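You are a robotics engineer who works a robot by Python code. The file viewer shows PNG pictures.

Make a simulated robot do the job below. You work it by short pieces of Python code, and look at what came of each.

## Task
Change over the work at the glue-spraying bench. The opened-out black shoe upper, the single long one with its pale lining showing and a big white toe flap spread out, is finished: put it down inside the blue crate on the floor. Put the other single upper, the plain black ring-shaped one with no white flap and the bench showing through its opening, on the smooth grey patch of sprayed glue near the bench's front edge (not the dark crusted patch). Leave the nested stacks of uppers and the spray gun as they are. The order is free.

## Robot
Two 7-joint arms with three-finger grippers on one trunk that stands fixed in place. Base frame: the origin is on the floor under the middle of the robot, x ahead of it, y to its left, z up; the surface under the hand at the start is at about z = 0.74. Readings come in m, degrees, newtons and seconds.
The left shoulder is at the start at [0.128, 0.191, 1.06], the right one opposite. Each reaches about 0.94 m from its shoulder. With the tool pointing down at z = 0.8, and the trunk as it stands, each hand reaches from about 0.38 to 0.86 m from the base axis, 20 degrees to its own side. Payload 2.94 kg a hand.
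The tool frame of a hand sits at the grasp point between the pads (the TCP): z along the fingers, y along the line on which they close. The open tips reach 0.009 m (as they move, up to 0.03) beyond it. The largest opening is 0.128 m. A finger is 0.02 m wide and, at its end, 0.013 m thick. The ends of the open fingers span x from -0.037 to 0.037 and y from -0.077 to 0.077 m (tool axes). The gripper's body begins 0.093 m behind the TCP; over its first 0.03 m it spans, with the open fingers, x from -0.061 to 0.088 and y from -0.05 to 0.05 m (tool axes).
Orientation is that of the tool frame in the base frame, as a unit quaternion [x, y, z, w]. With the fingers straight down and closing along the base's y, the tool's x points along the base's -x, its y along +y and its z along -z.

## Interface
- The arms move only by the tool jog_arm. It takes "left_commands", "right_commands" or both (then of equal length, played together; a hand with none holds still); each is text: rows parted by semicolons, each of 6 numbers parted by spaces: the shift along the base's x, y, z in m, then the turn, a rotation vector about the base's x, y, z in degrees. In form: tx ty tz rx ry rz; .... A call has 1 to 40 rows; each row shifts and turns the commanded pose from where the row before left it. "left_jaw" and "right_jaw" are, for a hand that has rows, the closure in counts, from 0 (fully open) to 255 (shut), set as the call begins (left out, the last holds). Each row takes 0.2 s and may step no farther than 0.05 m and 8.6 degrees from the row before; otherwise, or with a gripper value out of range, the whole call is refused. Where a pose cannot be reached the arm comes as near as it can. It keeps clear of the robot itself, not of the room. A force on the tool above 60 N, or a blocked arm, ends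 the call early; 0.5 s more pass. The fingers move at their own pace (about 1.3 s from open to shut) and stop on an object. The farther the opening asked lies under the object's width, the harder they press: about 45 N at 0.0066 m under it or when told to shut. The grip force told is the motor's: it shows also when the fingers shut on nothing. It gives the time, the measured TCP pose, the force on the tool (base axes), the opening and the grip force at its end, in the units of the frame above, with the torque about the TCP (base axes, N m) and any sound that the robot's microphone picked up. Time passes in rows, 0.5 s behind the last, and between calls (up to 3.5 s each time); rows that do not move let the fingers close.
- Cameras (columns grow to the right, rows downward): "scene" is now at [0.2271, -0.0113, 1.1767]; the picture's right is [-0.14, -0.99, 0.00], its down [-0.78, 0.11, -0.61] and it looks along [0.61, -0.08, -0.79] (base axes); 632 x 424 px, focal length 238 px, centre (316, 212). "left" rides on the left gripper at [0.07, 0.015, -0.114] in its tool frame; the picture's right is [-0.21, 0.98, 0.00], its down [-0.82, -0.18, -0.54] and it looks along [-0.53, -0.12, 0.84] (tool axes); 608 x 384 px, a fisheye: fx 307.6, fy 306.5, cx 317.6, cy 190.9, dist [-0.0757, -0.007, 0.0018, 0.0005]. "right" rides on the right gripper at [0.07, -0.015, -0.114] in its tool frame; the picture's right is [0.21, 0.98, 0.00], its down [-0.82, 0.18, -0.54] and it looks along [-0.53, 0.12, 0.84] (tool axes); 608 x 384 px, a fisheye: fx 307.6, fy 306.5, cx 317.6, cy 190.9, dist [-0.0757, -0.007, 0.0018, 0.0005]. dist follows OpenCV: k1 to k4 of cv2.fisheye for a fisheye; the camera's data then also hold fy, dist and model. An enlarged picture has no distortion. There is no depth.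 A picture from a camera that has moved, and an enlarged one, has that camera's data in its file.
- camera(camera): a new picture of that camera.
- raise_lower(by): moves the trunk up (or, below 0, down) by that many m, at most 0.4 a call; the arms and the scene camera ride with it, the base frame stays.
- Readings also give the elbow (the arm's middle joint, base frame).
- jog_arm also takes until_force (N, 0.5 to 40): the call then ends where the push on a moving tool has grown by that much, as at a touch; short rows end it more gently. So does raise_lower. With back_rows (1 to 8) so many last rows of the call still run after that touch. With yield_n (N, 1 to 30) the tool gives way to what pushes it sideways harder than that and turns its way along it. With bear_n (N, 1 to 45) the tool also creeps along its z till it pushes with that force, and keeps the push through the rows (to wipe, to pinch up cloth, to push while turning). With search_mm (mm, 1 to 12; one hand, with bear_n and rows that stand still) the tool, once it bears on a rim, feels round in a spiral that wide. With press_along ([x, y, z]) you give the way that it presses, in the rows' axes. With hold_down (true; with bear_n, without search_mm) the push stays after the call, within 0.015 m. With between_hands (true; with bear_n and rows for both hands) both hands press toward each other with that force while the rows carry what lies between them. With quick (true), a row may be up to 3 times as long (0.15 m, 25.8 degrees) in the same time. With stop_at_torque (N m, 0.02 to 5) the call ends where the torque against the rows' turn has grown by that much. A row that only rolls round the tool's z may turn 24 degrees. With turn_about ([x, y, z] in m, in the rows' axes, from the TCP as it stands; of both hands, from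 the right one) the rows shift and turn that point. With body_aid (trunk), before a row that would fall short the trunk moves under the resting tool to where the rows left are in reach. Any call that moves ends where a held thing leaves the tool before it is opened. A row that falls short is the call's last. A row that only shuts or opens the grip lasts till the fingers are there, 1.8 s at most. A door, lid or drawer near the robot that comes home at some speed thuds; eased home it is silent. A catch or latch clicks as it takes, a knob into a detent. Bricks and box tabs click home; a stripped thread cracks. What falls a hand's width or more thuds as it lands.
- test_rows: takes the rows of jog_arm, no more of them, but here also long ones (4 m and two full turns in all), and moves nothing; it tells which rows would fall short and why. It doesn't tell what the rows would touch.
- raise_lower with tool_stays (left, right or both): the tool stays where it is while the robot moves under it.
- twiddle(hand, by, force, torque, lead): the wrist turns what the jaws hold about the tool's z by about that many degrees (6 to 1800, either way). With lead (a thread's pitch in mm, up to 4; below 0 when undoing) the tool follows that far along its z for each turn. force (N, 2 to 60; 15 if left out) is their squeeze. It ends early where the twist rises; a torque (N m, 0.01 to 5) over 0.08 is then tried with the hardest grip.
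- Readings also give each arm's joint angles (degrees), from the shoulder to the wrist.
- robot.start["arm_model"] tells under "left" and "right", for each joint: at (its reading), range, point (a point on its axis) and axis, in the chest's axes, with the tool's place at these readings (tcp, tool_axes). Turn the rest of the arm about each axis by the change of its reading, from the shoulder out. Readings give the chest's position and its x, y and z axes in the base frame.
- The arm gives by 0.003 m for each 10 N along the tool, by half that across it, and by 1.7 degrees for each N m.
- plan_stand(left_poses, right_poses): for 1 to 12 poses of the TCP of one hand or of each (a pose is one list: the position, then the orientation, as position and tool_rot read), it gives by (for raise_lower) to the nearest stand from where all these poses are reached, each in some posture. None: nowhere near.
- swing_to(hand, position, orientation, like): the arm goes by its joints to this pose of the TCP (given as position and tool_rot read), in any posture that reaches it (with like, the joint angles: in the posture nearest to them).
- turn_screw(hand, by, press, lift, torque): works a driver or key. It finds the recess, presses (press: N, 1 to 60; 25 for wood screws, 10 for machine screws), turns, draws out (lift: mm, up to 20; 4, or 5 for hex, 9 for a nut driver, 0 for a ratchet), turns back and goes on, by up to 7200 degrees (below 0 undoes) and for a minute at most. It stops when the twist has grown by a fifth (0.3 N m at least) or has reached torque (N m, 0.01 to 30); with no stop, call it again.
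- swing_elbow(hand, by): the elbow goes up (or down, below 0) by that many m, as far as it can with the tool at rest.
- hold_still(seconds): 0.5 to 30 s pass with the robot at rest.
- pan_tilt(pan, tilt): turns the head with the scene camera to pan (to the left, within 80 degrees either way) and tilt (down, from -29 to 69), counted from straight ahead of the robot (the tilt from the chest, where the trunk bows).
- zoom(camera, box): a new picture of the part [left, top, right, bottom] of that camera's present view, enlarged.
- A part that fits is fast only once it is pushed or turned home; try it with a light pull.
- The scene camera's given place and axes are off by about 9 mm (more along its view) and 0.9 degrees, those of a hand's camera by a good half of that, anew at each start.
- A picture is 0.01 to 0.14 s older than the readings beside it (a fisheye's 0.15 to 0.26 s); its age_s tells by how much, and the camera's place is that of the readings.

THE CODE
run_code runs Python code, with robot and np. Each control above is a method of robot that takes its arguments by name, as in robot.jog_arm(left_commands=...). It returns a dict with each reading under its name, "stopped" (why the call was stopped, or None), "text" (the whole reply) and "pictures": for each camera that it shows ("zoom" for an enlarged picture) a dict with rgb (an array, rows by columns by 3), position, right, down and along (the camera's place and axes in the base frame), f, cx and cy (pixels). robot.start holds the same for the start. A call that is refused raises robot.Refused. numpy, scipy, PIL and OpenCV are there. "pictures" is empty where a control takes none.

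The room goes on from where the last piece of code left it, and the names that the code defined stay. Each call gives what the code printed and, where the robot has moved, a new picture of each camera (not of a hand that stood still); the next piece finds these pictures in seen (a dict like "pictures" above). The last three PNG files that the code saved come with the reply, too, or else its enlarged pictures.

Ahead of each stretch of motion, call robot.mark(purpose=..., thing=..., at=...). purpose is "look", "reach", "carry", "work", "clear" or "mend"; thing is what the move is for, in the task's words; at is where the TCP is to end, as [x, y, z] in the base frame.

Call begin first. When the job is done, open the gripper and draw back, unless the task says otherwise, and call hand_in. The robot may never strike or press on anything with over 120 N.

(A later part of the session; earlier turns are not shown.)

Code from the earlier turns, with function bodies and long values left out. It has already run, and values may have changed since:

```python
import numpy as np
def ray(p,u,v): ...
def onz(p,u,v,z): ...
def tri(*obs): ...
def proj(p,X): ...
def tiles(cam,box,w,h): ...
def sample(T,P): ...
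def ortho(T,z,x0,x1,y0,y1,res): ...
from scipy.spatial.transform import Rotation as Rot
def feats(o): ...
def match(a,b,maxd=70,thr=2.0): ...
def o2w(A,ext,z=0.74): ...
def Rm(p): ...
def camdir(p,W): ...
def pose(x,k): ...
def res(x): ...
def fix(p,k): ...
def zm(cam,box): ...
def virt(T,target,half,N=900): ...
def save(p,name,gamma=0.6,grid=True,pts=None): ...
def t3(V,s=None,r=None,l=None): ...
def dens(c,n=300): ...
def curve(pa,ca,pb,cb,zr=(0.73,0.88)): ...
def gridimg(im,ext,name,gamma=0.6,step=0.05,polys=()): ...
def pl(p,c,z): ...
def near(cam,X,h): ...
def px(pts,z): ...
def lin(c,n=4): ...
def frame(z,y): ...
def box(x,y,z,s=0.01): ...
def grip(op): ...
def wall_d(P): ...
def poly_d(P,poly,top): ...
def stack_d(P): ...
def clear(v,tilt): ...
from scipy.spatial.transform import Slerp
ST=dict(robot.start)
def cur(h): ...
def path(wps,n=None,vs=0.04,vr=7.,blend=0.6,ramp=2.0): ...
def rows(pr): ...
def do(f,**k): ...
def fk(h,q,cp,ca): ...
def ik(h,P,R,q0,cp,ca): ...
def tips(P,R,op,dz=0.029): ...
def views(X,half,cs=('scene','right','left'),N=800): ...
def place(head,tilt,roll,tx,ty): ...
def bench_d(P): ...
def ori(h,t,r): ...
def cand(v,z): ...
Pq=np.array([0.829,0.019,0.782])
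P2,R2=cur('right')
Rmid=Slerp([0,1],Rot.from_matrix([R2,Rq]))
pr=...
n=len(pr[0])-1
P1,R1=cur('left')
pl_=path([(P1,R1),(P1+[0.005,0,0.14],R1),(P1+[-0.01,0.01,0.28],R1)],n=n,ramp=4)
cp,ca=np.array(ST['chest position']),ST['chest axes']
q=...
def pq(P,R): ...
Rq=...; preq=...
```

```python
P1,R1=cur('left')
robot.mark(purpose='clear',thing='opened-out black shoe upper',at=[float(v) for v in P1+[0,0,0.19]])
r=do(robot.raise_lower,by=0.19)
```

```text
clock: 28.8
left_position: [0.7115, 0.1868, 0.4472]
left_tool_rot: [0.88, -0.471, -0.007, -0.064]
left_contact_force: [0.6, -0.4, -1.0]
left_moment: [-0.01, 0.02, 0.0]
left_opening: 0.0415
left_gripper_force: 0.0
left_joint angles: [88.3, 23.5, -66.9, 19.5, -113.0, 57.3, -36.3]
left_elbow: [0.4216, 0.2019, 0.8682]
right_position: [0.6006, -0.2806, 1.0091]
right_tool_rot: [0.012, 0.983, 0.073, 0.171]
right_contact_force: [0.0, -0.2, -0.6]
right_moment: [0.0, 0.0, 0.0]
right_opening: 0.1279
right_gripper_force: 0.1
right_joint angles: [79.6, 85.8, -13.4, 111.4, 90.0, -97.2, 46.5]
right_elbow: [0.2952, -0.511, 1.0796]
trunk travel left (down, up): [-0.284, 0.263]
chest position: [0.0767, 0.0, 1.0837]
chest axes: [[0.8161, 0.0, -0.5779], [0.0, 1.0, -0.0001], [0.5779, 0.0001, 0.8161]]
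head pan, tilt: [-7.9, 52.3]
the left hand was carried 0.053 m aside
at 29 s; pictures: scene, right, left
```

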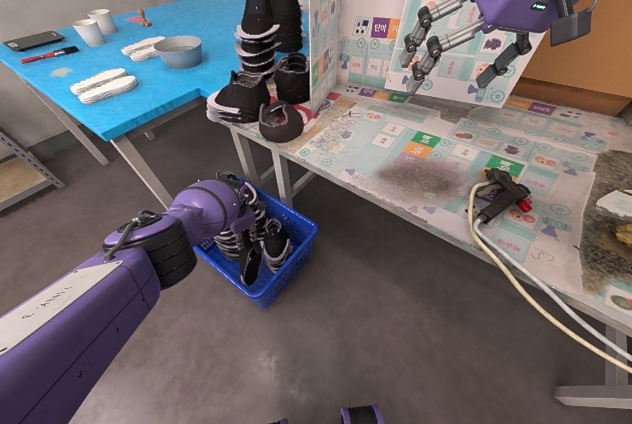

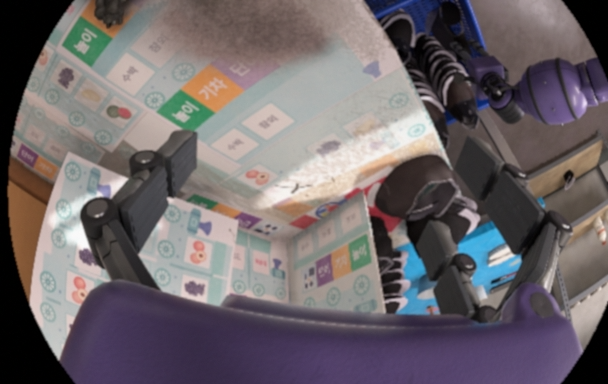

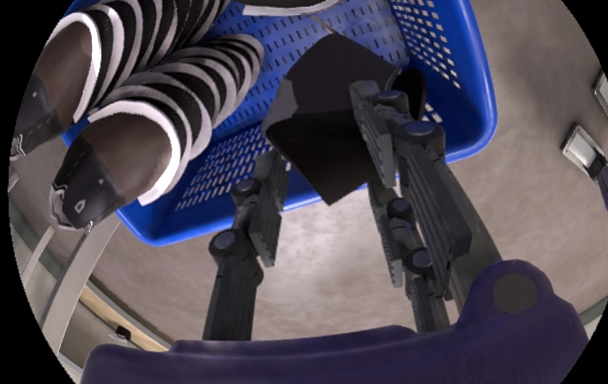

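```python
V=views([0.70,0.2,0.28],0.25,('scene','left','right'))
for k in 'SR': save(V[k],k+'.png',0.45)
save(zm('left',[200,0,480,280]),'L.png',0.4)
```

```text
at 31 s; pictures: S.png, R.png, L.png
```

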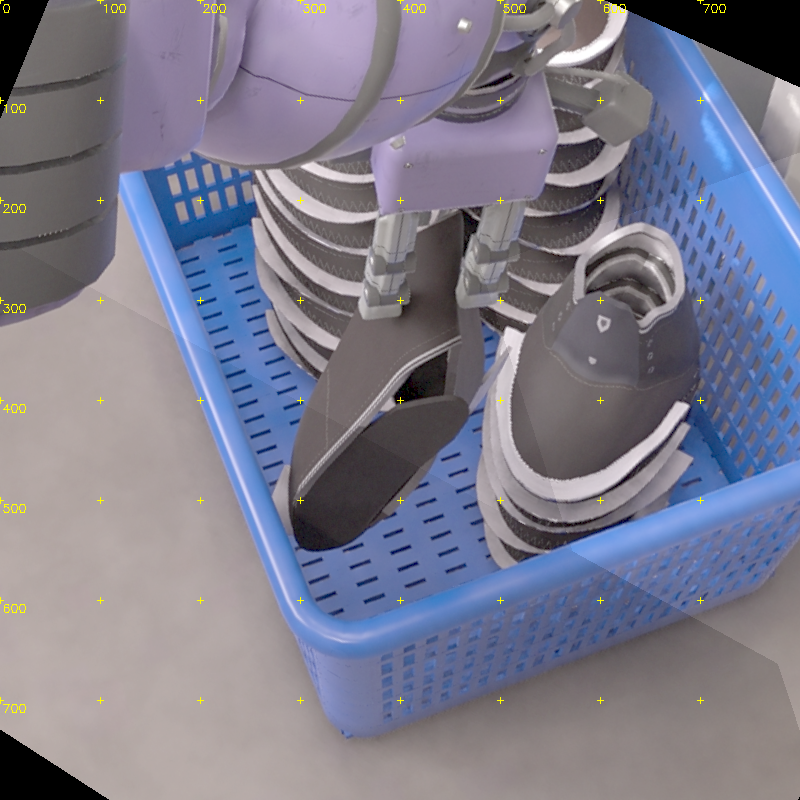

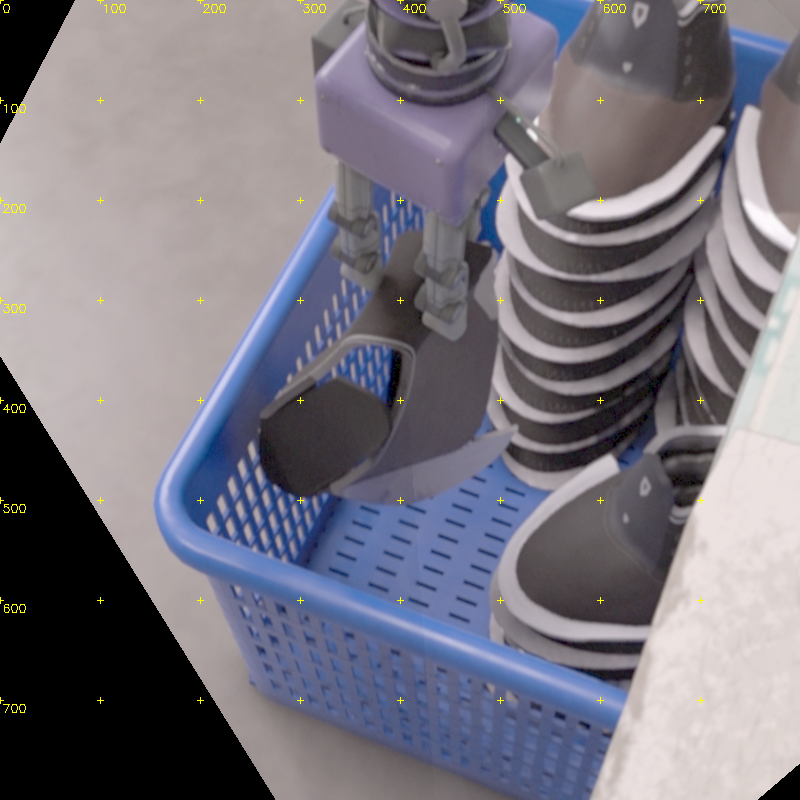

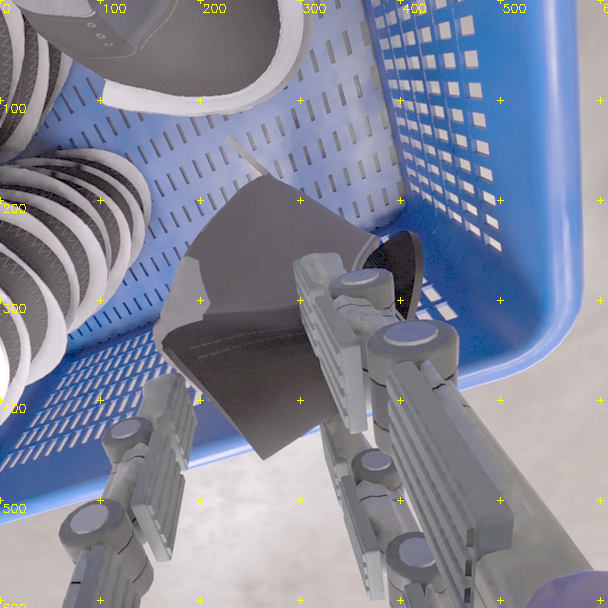

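```python
P1,R1=cur('left')
Xp=P1+0.04*R1[:,2]+0.015*R1[:,1]
Q={'S':virt([near('scene',Xp,22)],Xp,0.06,700),'R':virt([near('right',Xp,32)],Xp,0.06,700),'L':zm('left',[240,40,440,240])}
for k in 'SRL': save(Q[k],k+'.png',0.4,pts=tips(P1,R1,0.0415,0.029))
V['L']=zm('left',[200,0,480,280])
for n,a in dict(flapnear=((510,345),(517,428),(229,138)),tongue=((462,400),(385,420),(415,235)),collarfront=((315,549),(305,495),None)).items(): print(n,t3(V,*a))
```

```text
flapnear (array([0.753 , 0.1451, 0.2983]), [0.0037, 0.0016, 0.0025])
tongue (array([0.6704, 0.1432, 0.358 ]), [0.0067, 0.0028, 0.0055])
collarfront (array([0.6433, 0.2391, 0.137 ]), [0.0002, 0.0002])
at 31 s; pictures: S.png, R.png, L.png
```

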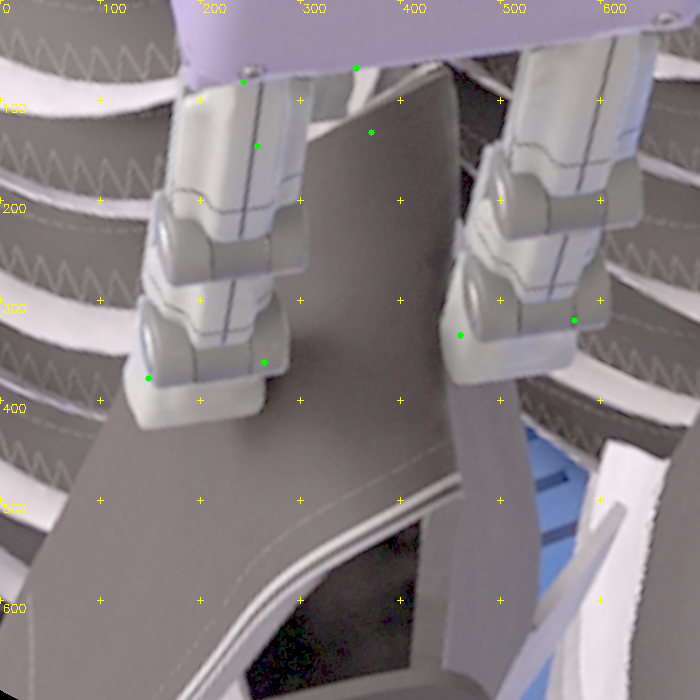

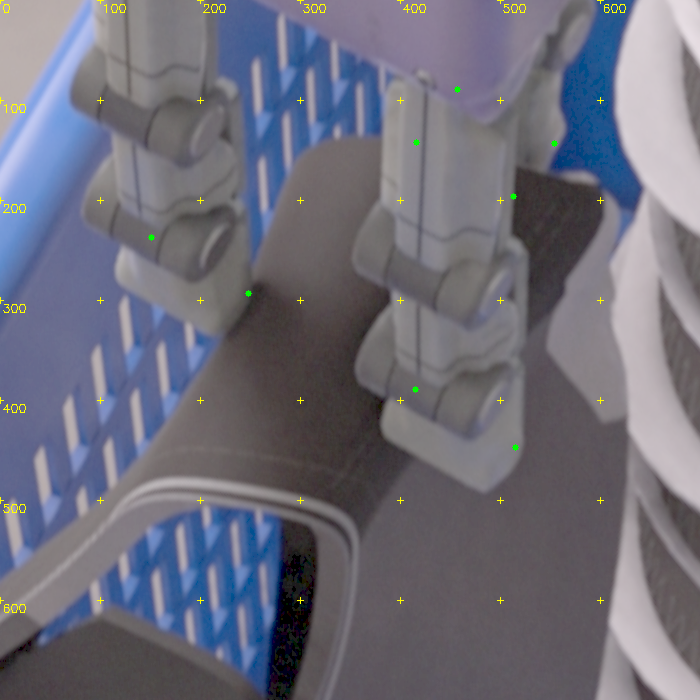

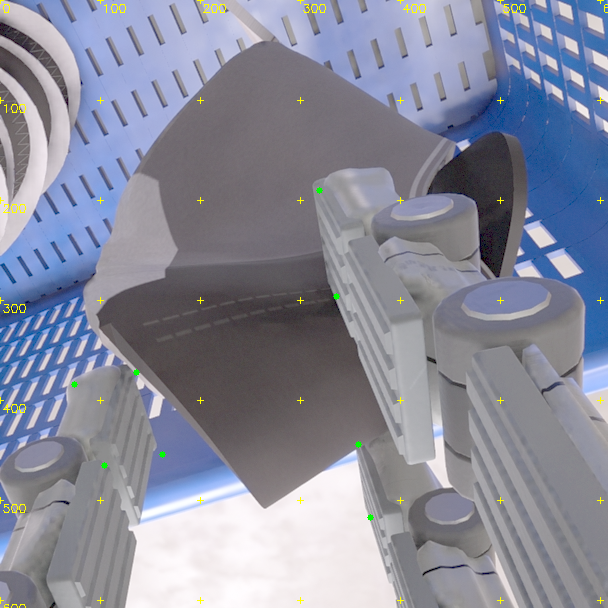

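```python
robot.mark(purpose='mend',thing='opened-out black shoe upper',at=[float(v) for v in P1])
r=do(robot.raise_lower,by=-0.16,tool_stays='left')
```

```text
clock: 33.0
left_position: [0.7145, 0.186, 0.4489]
left_tool_rot: [0.88, -0.471, -0.006, -0.068]
left_contact_force: [0.1, 0.5, 0.1]
left_moment: [-0.02, -0.03, -0.05]
left_opening: 0.0415
left_gripper_force: 0.0
left_joint angles: [91.4, 46.0, -66.8, 63.1, -117.7, 72.0, -15.0]
left_elbow: [0.442, 0.3323, 0.812]
left hand out of reach, approached as far as the arm can: row 1
right_position: [0.5983, -0.2822, 0.918]
right_tool_rot: [0.013, 0.982, 0.074, 0.172]
right_contact_force: [0.1, -0.1, 0.5]
right_moment: [0.0, 0.02, 0.05]
right_opening: 0.1279
right_gripper_force: 0.2
right_joint angles: [78.8, 89.9, -7.4, 115.3, 92.6, -96.7, 48.4]
right_elbow: [0.3017, -0.5227, 0.9863]
trunk travel left (down, up): [-0.19, 0.357]
chest position: [0.0995, -0.0003, 0.9895]
chest axes: [[0.7636, 0.0, -0.6457], [0.0, 1.0, 0.0], [0.6457, 0.0, 0.7636]]
head pan, tilt: [-7.9, 52.3]
at 33 s; pictures: scene, right
```

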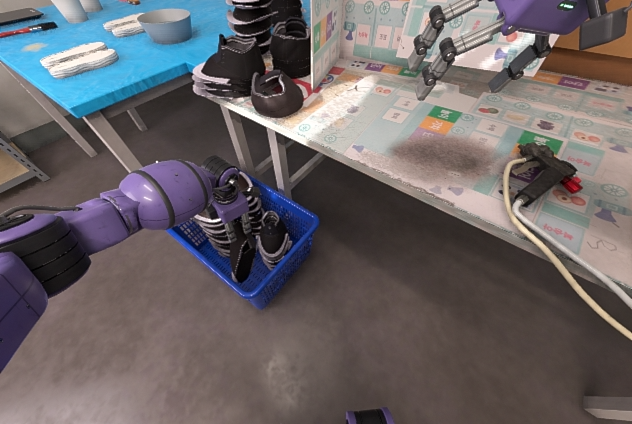

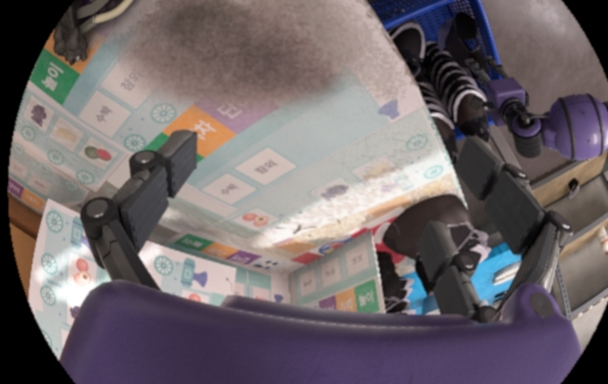

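```python
V0=V
V=views([0.69,0.2,0.25],0.22,('scene','right'))
V['L']=zm('left',[200,0,480,280])
for k in 'SRL': save(V[k],k+'.png',0.45,pts=[[0.66,0.26,0.10],[0.63,0.22,0.19],[0.753,0.145,0.298]])
```

```text
at 35 s; pictures: S.png, R.png, L.png
```

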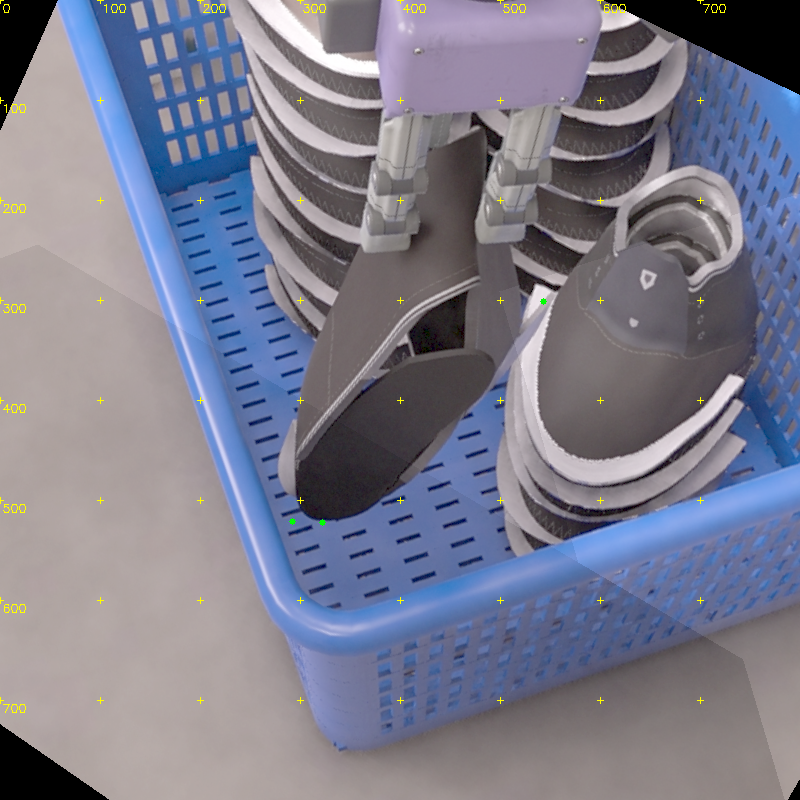

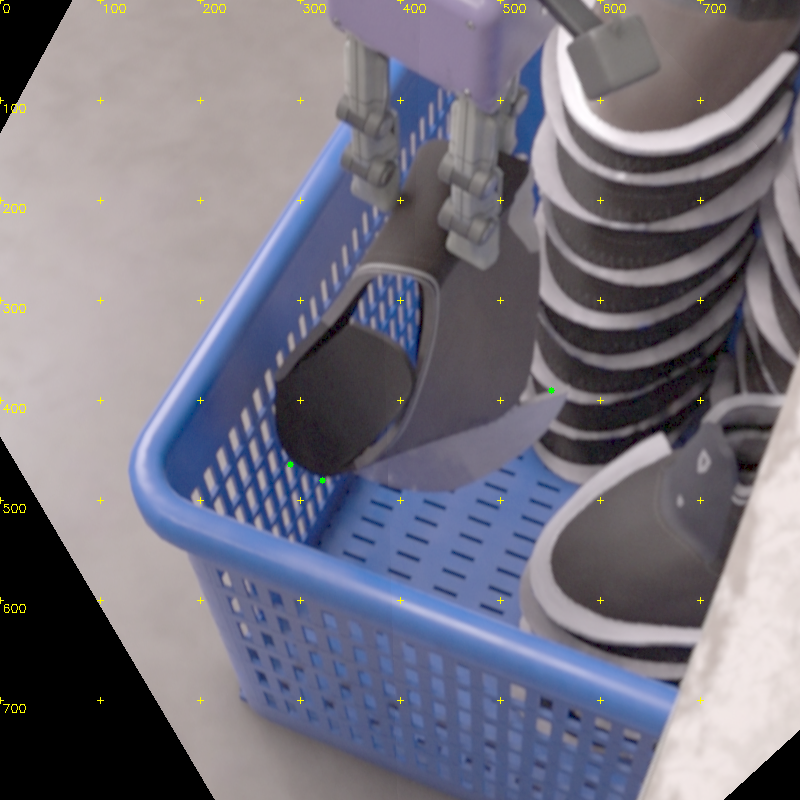

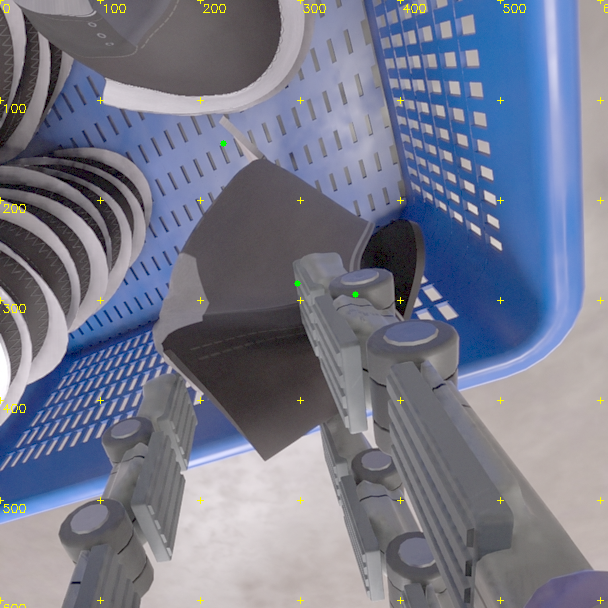

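```python
robot.mark(purpose='mend',thing='opened-out black shoe upper',at=[0.668,0.178,0.262])
r=do(robot.raise_lower,by=-0.07)
P1,R1=cur('left')
Rf=Rot.from_rotvec(R1[:,0]*np.radians(8)).as_matrix()@R1;print(R1[:,2],Rf[:,2])
pm=path([(P1,R1),([0.778,0.235,0.365],Rf),([0.775,0.232,0.322],Rf),([0.72,0.198,0.302],Rf),([0.668,0.178,0.262],Rf)],vs=0.016,blend=0.6,ramp=3)
cc=np.array([[f(grip(0.0415)@r_.as_matrix().T+p).min() for f in (wall_d,stack_d)] for p,r_ in zip(*pm)]);print(cc.T.round(3))
t_=robot.test_rows(left_commands=rows(pm))['text'];print(t_)
```

```text
clock: 36.9
left_position: [0.7127, 0.1883, 0.3798]
left_tool_rot: [0.88, -0.47, -0.005, -0.068]
left_contact_force: [0.0, -0.5, -1.7]
left_moment: [0.0, 0.01, -0.01]
left_opening: 0.0415
left_gripper_force: 0.0
left_joint angles: [92.8, 50.6, -65.2, 71.6, -119.6, 74.1, -10.8]
left_elbow: [0.453, 0.3511, 0.7331]
right_position: [0.6009, -0.2816, 0.8488]
right_tool_rot: [0.013, 0.982, 0.074, 0.173]
right_contact_force: [0.4, -0.2, -0.9]
right_moment: [0.0, 0.0, -0.03]
right_opening: 0.1279
right_gripper_force: 0.0
right_joint angles: [76.9, 95.1, -1.6, 118.3, 96.3, -95.1, 49.8]
right_elbow: [0.3043, -0.5309, 0.9236]
trunk travel left (down, up): [-0.12, 0.427]
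chest position: [0.1213, 0.0008, 0.9117]
chest axes: [[0.7176, 0.0, -0.6964], [0.0, 1.0, 0.0], [0.6964, 0.0, 0.7176]]
head pan, tilt: [-7.9, 52.3]
[ 0.05512281  0.12438634 -0.99070153] [ 0.16981086  0.19957197 -0.96505715]
[[0.088 0.088 0.088 0.088 0.089 0.09  0.091 0.09  0.088 0.086 0.083 0.079
  0.076 0.072 0.068 0.063 0.057 0.045 0.034 0.027 0.024]
 [0.091 0.088 0.081 0.068 0.053 0.038 0.024 0.015 0.014 0.015 0.022 0.036
  0.05  0.065 0.079 0.087 0.087 0.084 0.083 0.083 0.083]]
every row is in reach
at 37 s; pictures: scene, right, left
```

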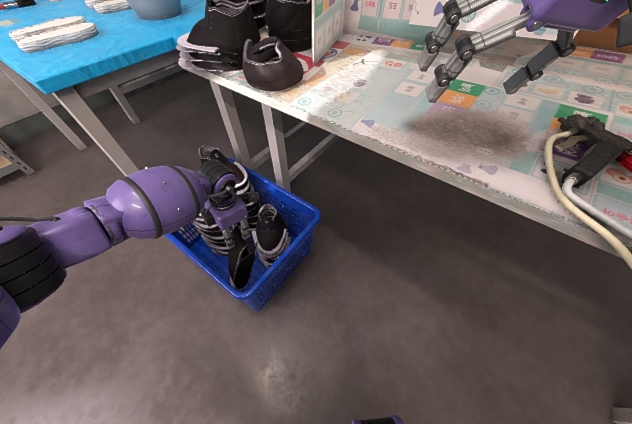

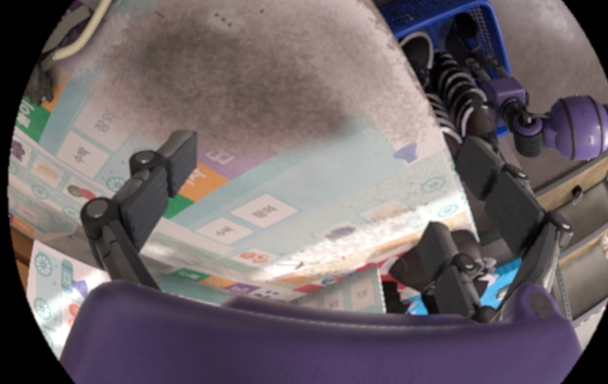

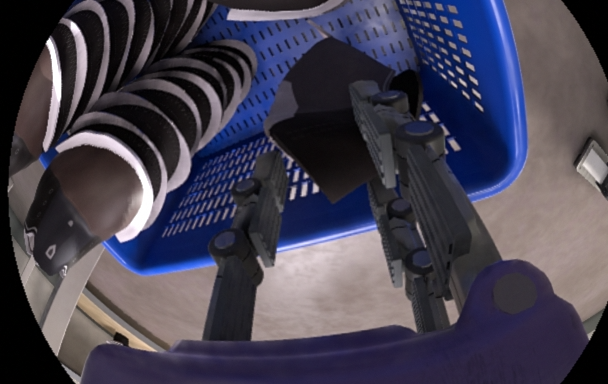

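```python
robot.mark(purpose='mend',thing='opened-out black shoe upper',at=[0.668,0.178,0.262])
r=do(robot.jog_arm,left_commands=rows(pm))
V=views([0.69,0.2,0.17],0.2,('scene','right'))
V['L']=zm('left',[140,0,440,280])
for k in 'SRL': save(V[k],k+'.png',0.45)
```

```text
clock: 41.5
left_position: [0.6685, 0.1759, 0.2602]
left_tool_rot: [0.874, -0.469, 0.024, -0.128]
left_contact_force: [-0.3, 0.1, -0.3]
left_moment: [0.01, 0.01, -0.01]
left_opening: 0.0415
left_gripper_force: 0.0
left_joint angles: [85.0, 42.8, -71.6, 66.3, -135.7, 63.2, 0.4]
left_elbow: [0.4259, 0.3219, 0.6741]
right_position: [0.5995, -0.2815, 0.8462]
right_tool_rot: [0.013, 0.982, 0.075, 0.172]
right_contact_force: [-0.9, 0.0, -0.1]
right_moment: [0.03, -0.01, 0.0]
right_opening: 0.1279
right_gripper_force: 0.1
right_joint angles: [76.9, 95.0, -1.7, 118.3, 96.3, -95.1, 49.7]
right_elbow: [0.3038, -0.5263, 0.9191]
left joints allow a turn about the tool's z of: [60.0, -190.0]
trunk travel left (down, up): [-0.12, 0.427]
chest position: [0.1217, 0.0008, 0.9116]
chest axes: [[0.7173, 0.0, -0.6967], [0.0, 1.0, 0.0], [0.6967, 0.0, 0.7173]]
head pan, tilt: [-7.9, 52.3]
at 42 s; pictures: scene, left, S.png, R.png, L.png
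```

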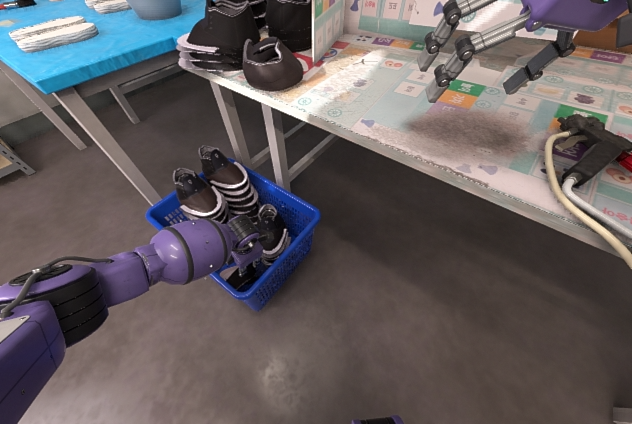

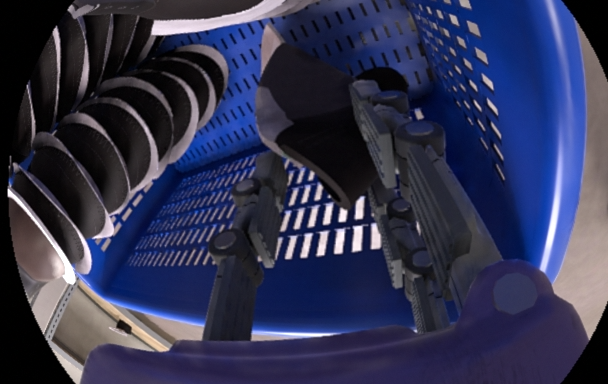

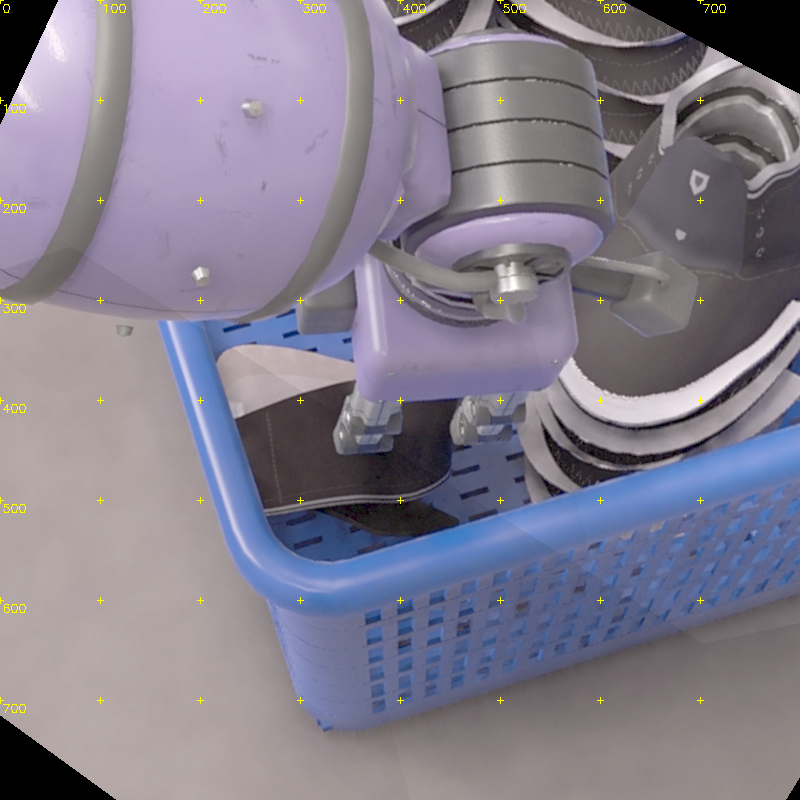

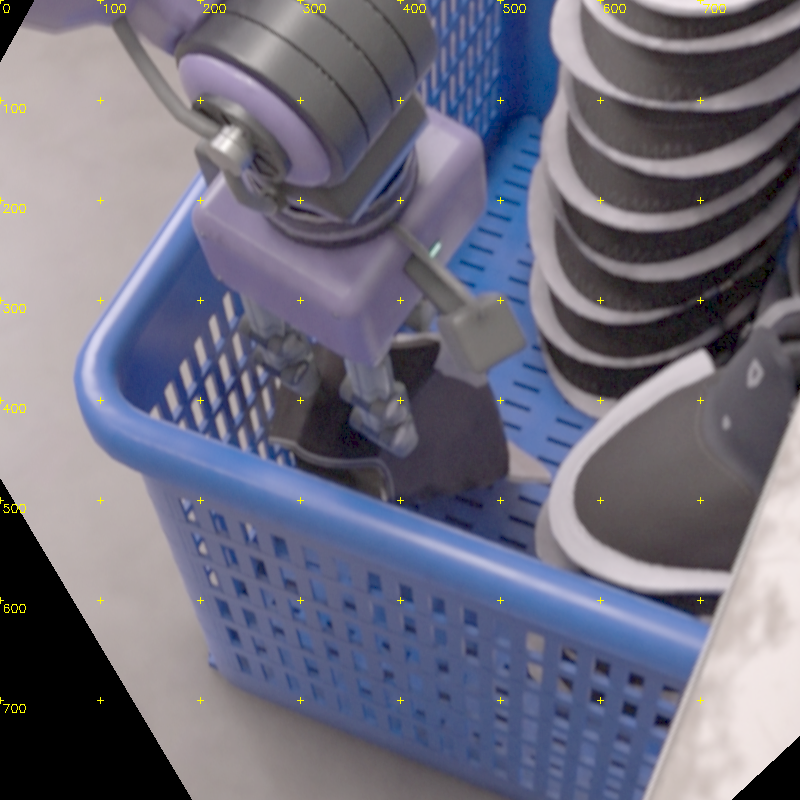

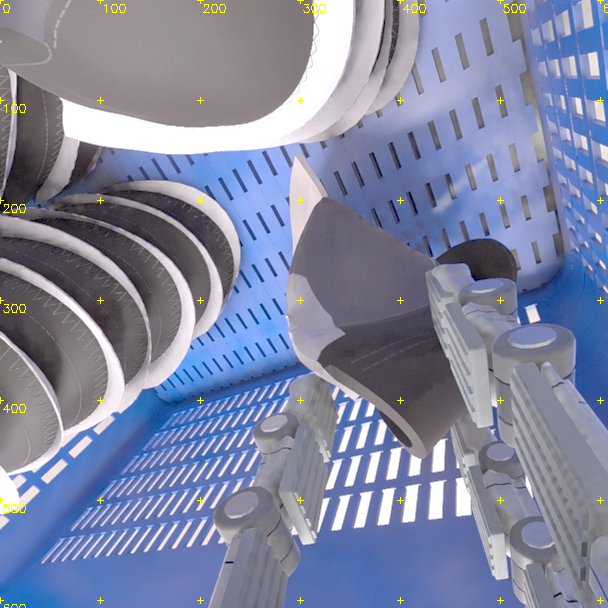

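```python
P1,R1=cur('left')
Xp=P1+0.04*R1[:,2]+0.015*R1[:,1]
Q={'S':virt([near('scene',Xp,28)],Xp,0.08,700),'R':virt([near('right',Xp,40)],Xp,0.08,700),'L':zm('left',[240,20,440,220])}
for k in 'SRL': save(Q[k],k+'.png',0.35,pts=tips(P1,R1,0.0415,0.029))
```

```text
Traceback (most recent call last):
  File "code45", line 3, in <module>
    Q={'S':virt([near('scene',Xp,28)],Xp,0.08,700),'R':virt([near('right',Xp,40)],Xp,0.08,700),'L':zm('left',[240,20,440,220])}
                                                             ~~~~^^^^^^^^^^^^^^^
  File "code11", line 11, in near
    return zm(cam,[u[0]-w,u[1]-h,u[0]+w,u[1]+h])
  File "code7", line 7, in zm
    def zm(cam,box): return fix(robot.zoom(camera=cam,box=[int(b) for b in box])['pictures']['zoom'],cam[0].upper())
                                ~~~~~~~~~~^^^^^^^^^^^^^^^^^^^^^^^^^^^^^^^^^^^^^^
Refused: -11 is not a number from 0 to 384
at 42 s; pictures: 541_zoom.png
```

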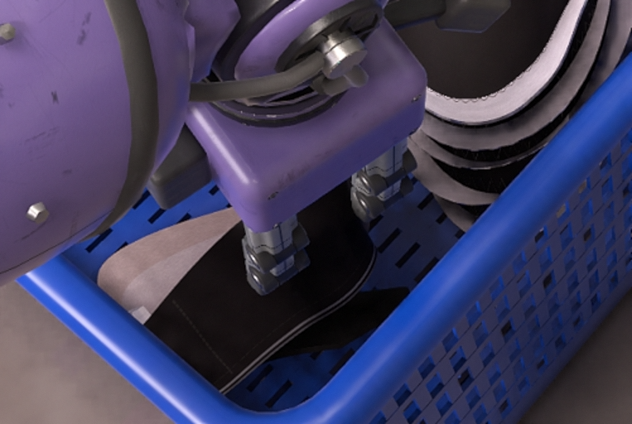

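```python
Q={'S':virt([near('scene',Xp,28)],Xp,0.08,700),'R':virt([near('right',Xp,28)],Xp,0.06,700),'L':zm('left',[240,20,440,220])}
for k in 'SRL': save(Q[k],k+'.png',0.35,pts=tips(P1,R1,0.0415,0.029))
```

```text
at 42 s; pictures: S.png, R.png, L.png
```

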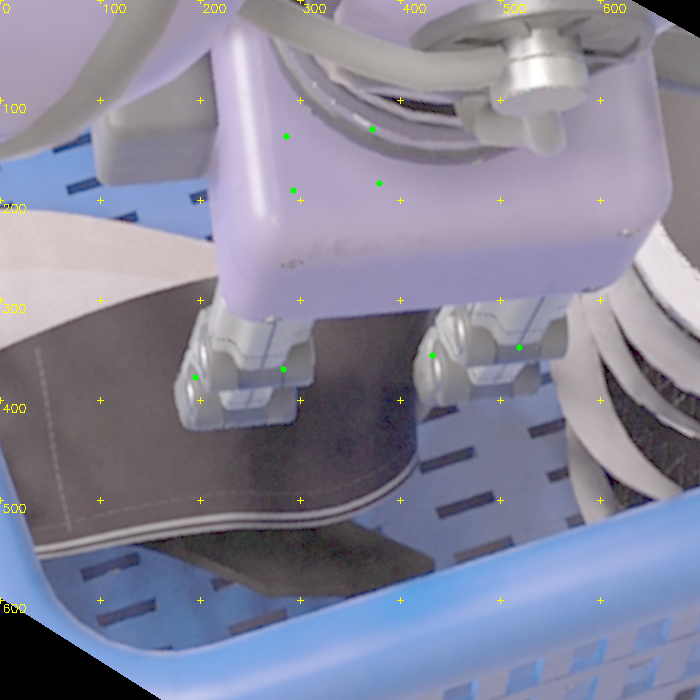

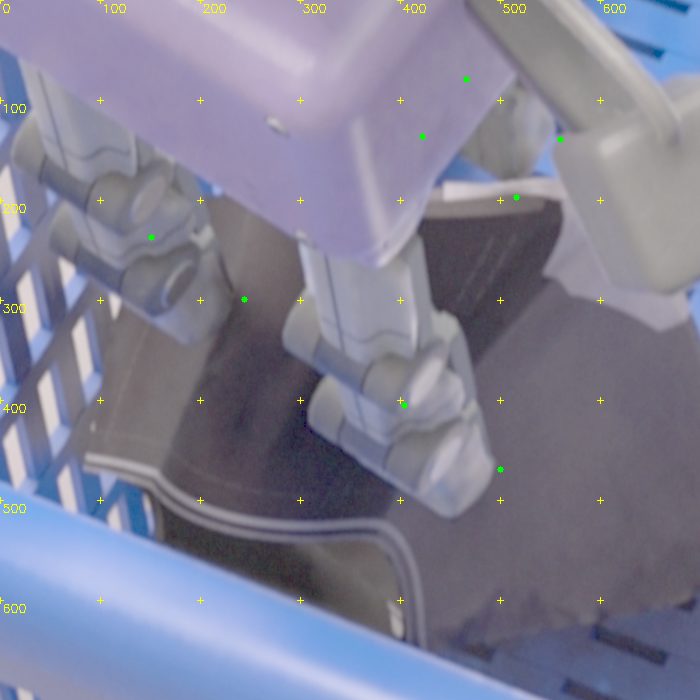

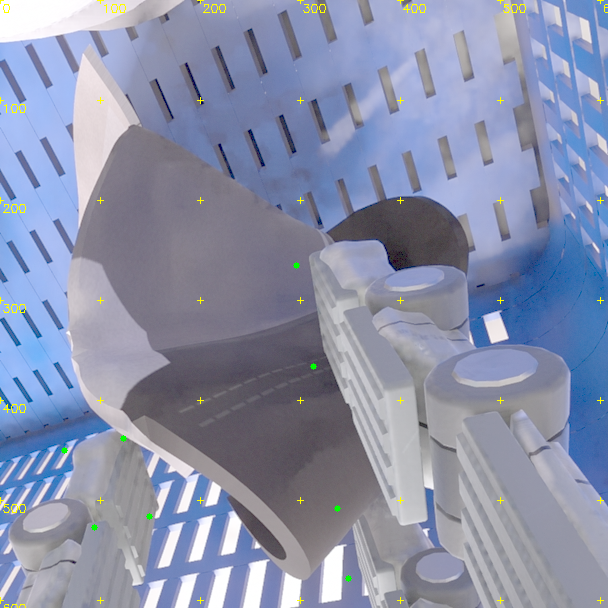

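```python
ra=t3(Q,None,(470,198),(175,435));rb=t3(Q,(385,495),(320,530),None);print(ra,rb)
u=ra[0]-rb[0];u/=np.linalg.norm(u);print(u,(ra[0]-P1)@R1,(rb[0]-P1)@R1)
C2=P1+R1@np.array([0.017,0.026,0.027])
def tw(a,up=0):
    D=Rot.from_rotvec(u*np.radians(a)).as_matrix();return C2+D@(P1-C2)+np.array([0,0,up]),D@R1
pt=path([tw(a,0.01*a/40) for a in (0,10,20,30,40)],vr=6,blend=0.2)
for p,r_ in zip(*pt): print(p.round(3),r_.as_matrix()[:,2].round(2),[f(grip(0.0415)@r_.as_matrix().T+p).min().round(3) for f in (wall_d,stack_d)])
print(robot.test_rows(left_commands=rows(pt))['text'])
```

```text
(array([0.6864, 0.181 , 0.2387]), [0.0036, 0.0036]) (array([0.6502, 0.161 , 0.1857]), [0.0029, 0.0029])
[0.53847588 0.29750049 0.78837629] [ 0.00748011 -0.01195397  0.02469454] [0.00787688 0.04107226 0.06601647]
[0.668 0.176 0.26 ] [ 0.16  0.2  -0.97] [np.float64(0.023), np.float64(0.081)]
[0.668 0.176 0.261] [ 0.15  0.22 -0.96] [np.float64(0.023), np.float64(0.081)]
[0.668 0.175 0.263] [ 0.12  0.26 -0.96] [np.float64(0.023), np.float64(0.081)]
[0.667 0.173 0.265] [ 0.06  0.32 -0.94] [np.float64(0.022), np.float64(0.081)]
[0.667 0.172 0.267] [ 0.01  0.37 -0.93] [np.float64(0.021), np.float64(0.08)]
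[0.667 0.17  0.269] [-0.05  0.42 -0.9 ] [np.float64(0.023), np.float64(0.073)]
[0.666 0.169 0.271] [-0.11  0.46 -0.88] [np.float64(0.023), np.float64(0.066)]
[0.667 0.167 0.274] [-0.17  0.5  -0.85] [np.float64(0.02), np.float64(0.06)]
[0.667 0.166 0.275] [-0.22  0.52 -0.82] [np.float64(0.019), np.float64(0.054)]
[0.667 0.165 0.275] [-0.24  0.53 -0.81] [np.float64(0.019), np.float64(0.052)]
left hand would fall short: row 8 (row 8: joint 5 at its end (1 is at the shoulder); short by 0.002 m and 4.0 degrees; the last pose is in reach with the trunk moved by -0.1 m; with body_aid the robot looks for a place from which the rows are in reach)
at 42 s; pictures: scene
```

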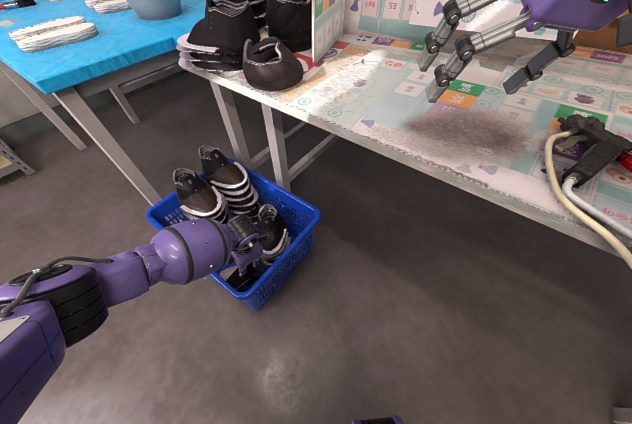

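```python
u=np.array([0.46,0.26,0.85]);u/=np.linalg.norm(u)
pt=path([tw(a,0.012*a/38) for a in (0,10,20,30,38)],vr=6,blend=0.2)
cc=np.array([[f(grip(0.0415)@r_.as_matrix().T+p).min() for f in (wall_d,stack_d)] for p,r_ in zip(*pt)]);print(cc.min(0))
t_=robot.test_rows(left_commands=rows(pt))['text'];print(t_)
if t_.startswith('every') and cc.min()>0.012:
    robot.mark(purpose='mend',thing='opened-out black shoe upper',at=[float(v) for v in pt[0][-1]])
    r=do(robot.jog_arm,left_commands=rows(pt))
```

```text
[0.01952742 0.06246999]
every row is in reach
clock: 45.1
left_position: [0.6638, 0.1681, 0.2776]
left_tool_rot: [0.938, -0.217, -0.158, -0.218]
left_contact_force: [0.5, 0.6, -0.6]
left_moment: [-0.02, 0.01, -0.02]
left_opening: 0.0415
left_gripper_force: 0.1
left_joint angles: [91.3, 13.8, -33.4, 20.9, -164.6, 85.5, 2.4]
left_elbow: [0.4418, 0.1455, 0.6601]
right_position: [0.5994, -0.2816, 0.8461]
right_tool_rot: [0.013, 0.982, 0.074, 0.172]
right_contact_force: [0.0, 0.2, 0.1]
right_moment: [-0.02, 0.01, 0.02]
right_opening: 0.1279
right_gripper_force: 0.0
right_joint angles: [76.9, 95.0, -1.6, 118.3, 96.3, -95.1, 49.7]
right_elbow: [0.3038, -0.5263, 0.9191]
left joints allow a turn about the tool's z of: [180.0, -170.0]
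trunk travel left (down, up): [-0.12, 0.427]
chest position: [0.1218, 0.0008, 0.9113]
chest axes: [[0.7172, 0.0, -0.6969], [0.0, 1.0, 0.0], [0.6969, 0.0, 0.7172]]
head pan, tilt: [-7.9, 52.3]
at 45 s; pictures: scene, left
```

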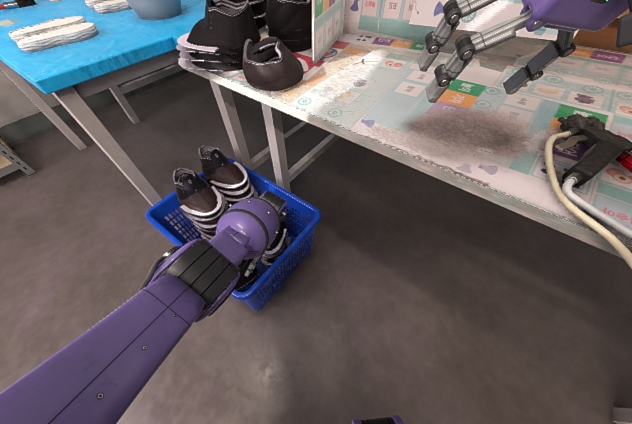

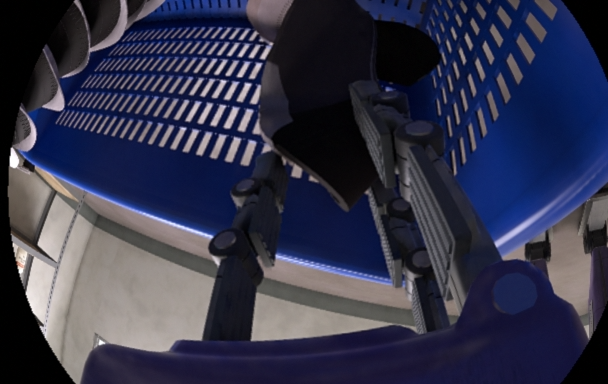

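```python
V=views([0.69,0.2,0.17],0.2,('scene','right'))
V['L']=zm('left',[140,0,500,300])
for k in 'SRL': save(V[k],k+'.png',0.4)
```

```text
at 45 s; pictures: S.png, R.png, L.png
```

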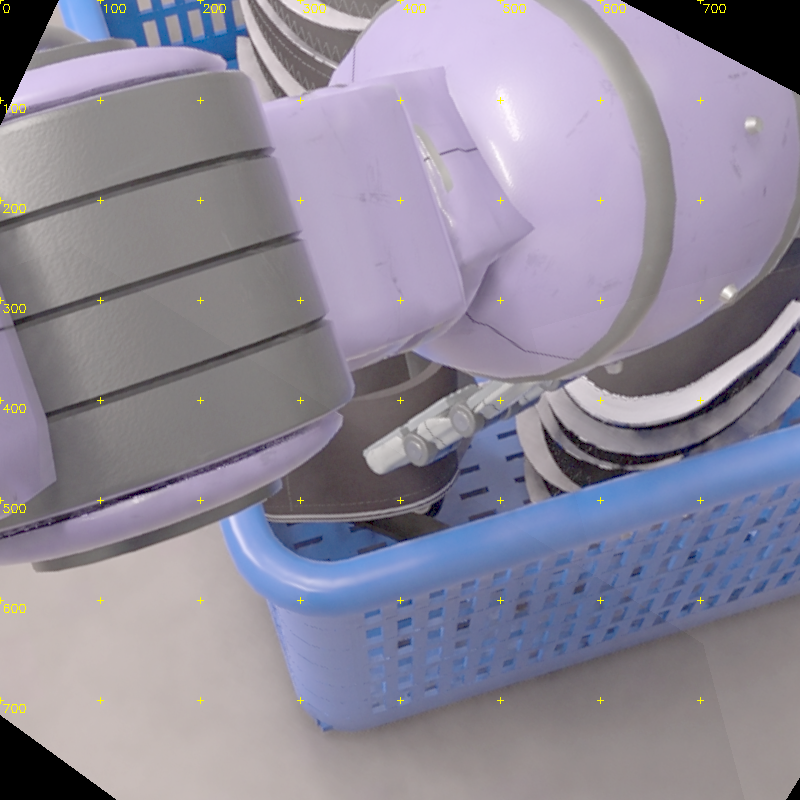

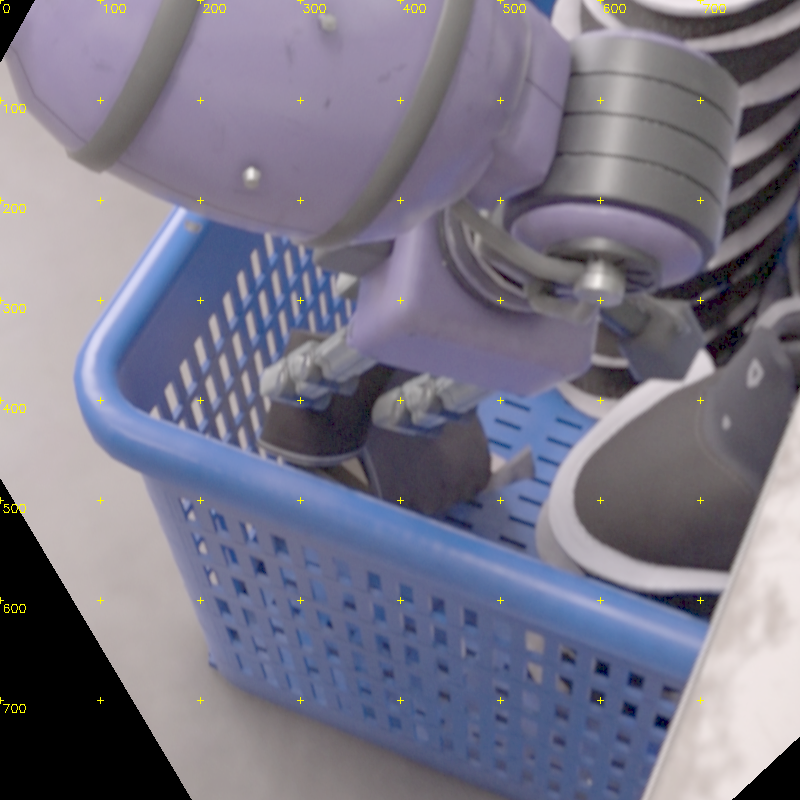

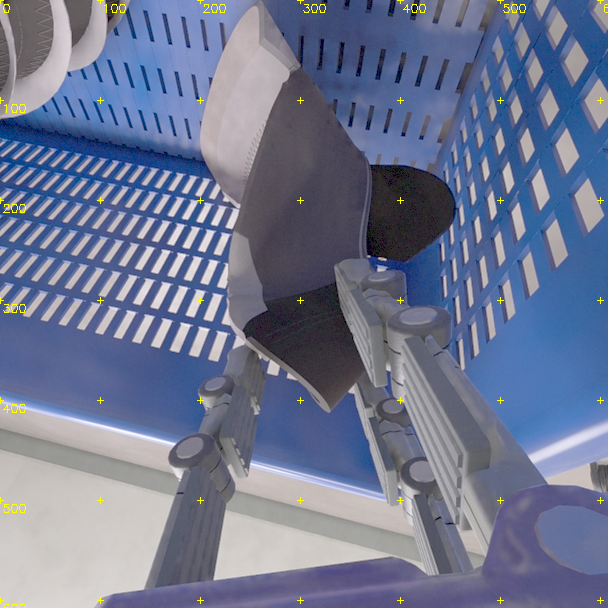

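```python
P1,R1=cur('left')
Xp=P1+0.03*R1[:,2]+0.02*R1[:,1]
Q={'S':virt([near('scene',Xp,16)],Xp,0.05,700),'R':virt([near('right',Xp,22)],Xp,0.05,700),'L':zm('left',[255,60,415,220])}
for k in 'SRL': save(Q[k],k+'.png',0.35,grid=False)
```

```text
at 45 s; pictures: S.png, R.png, L.png
```

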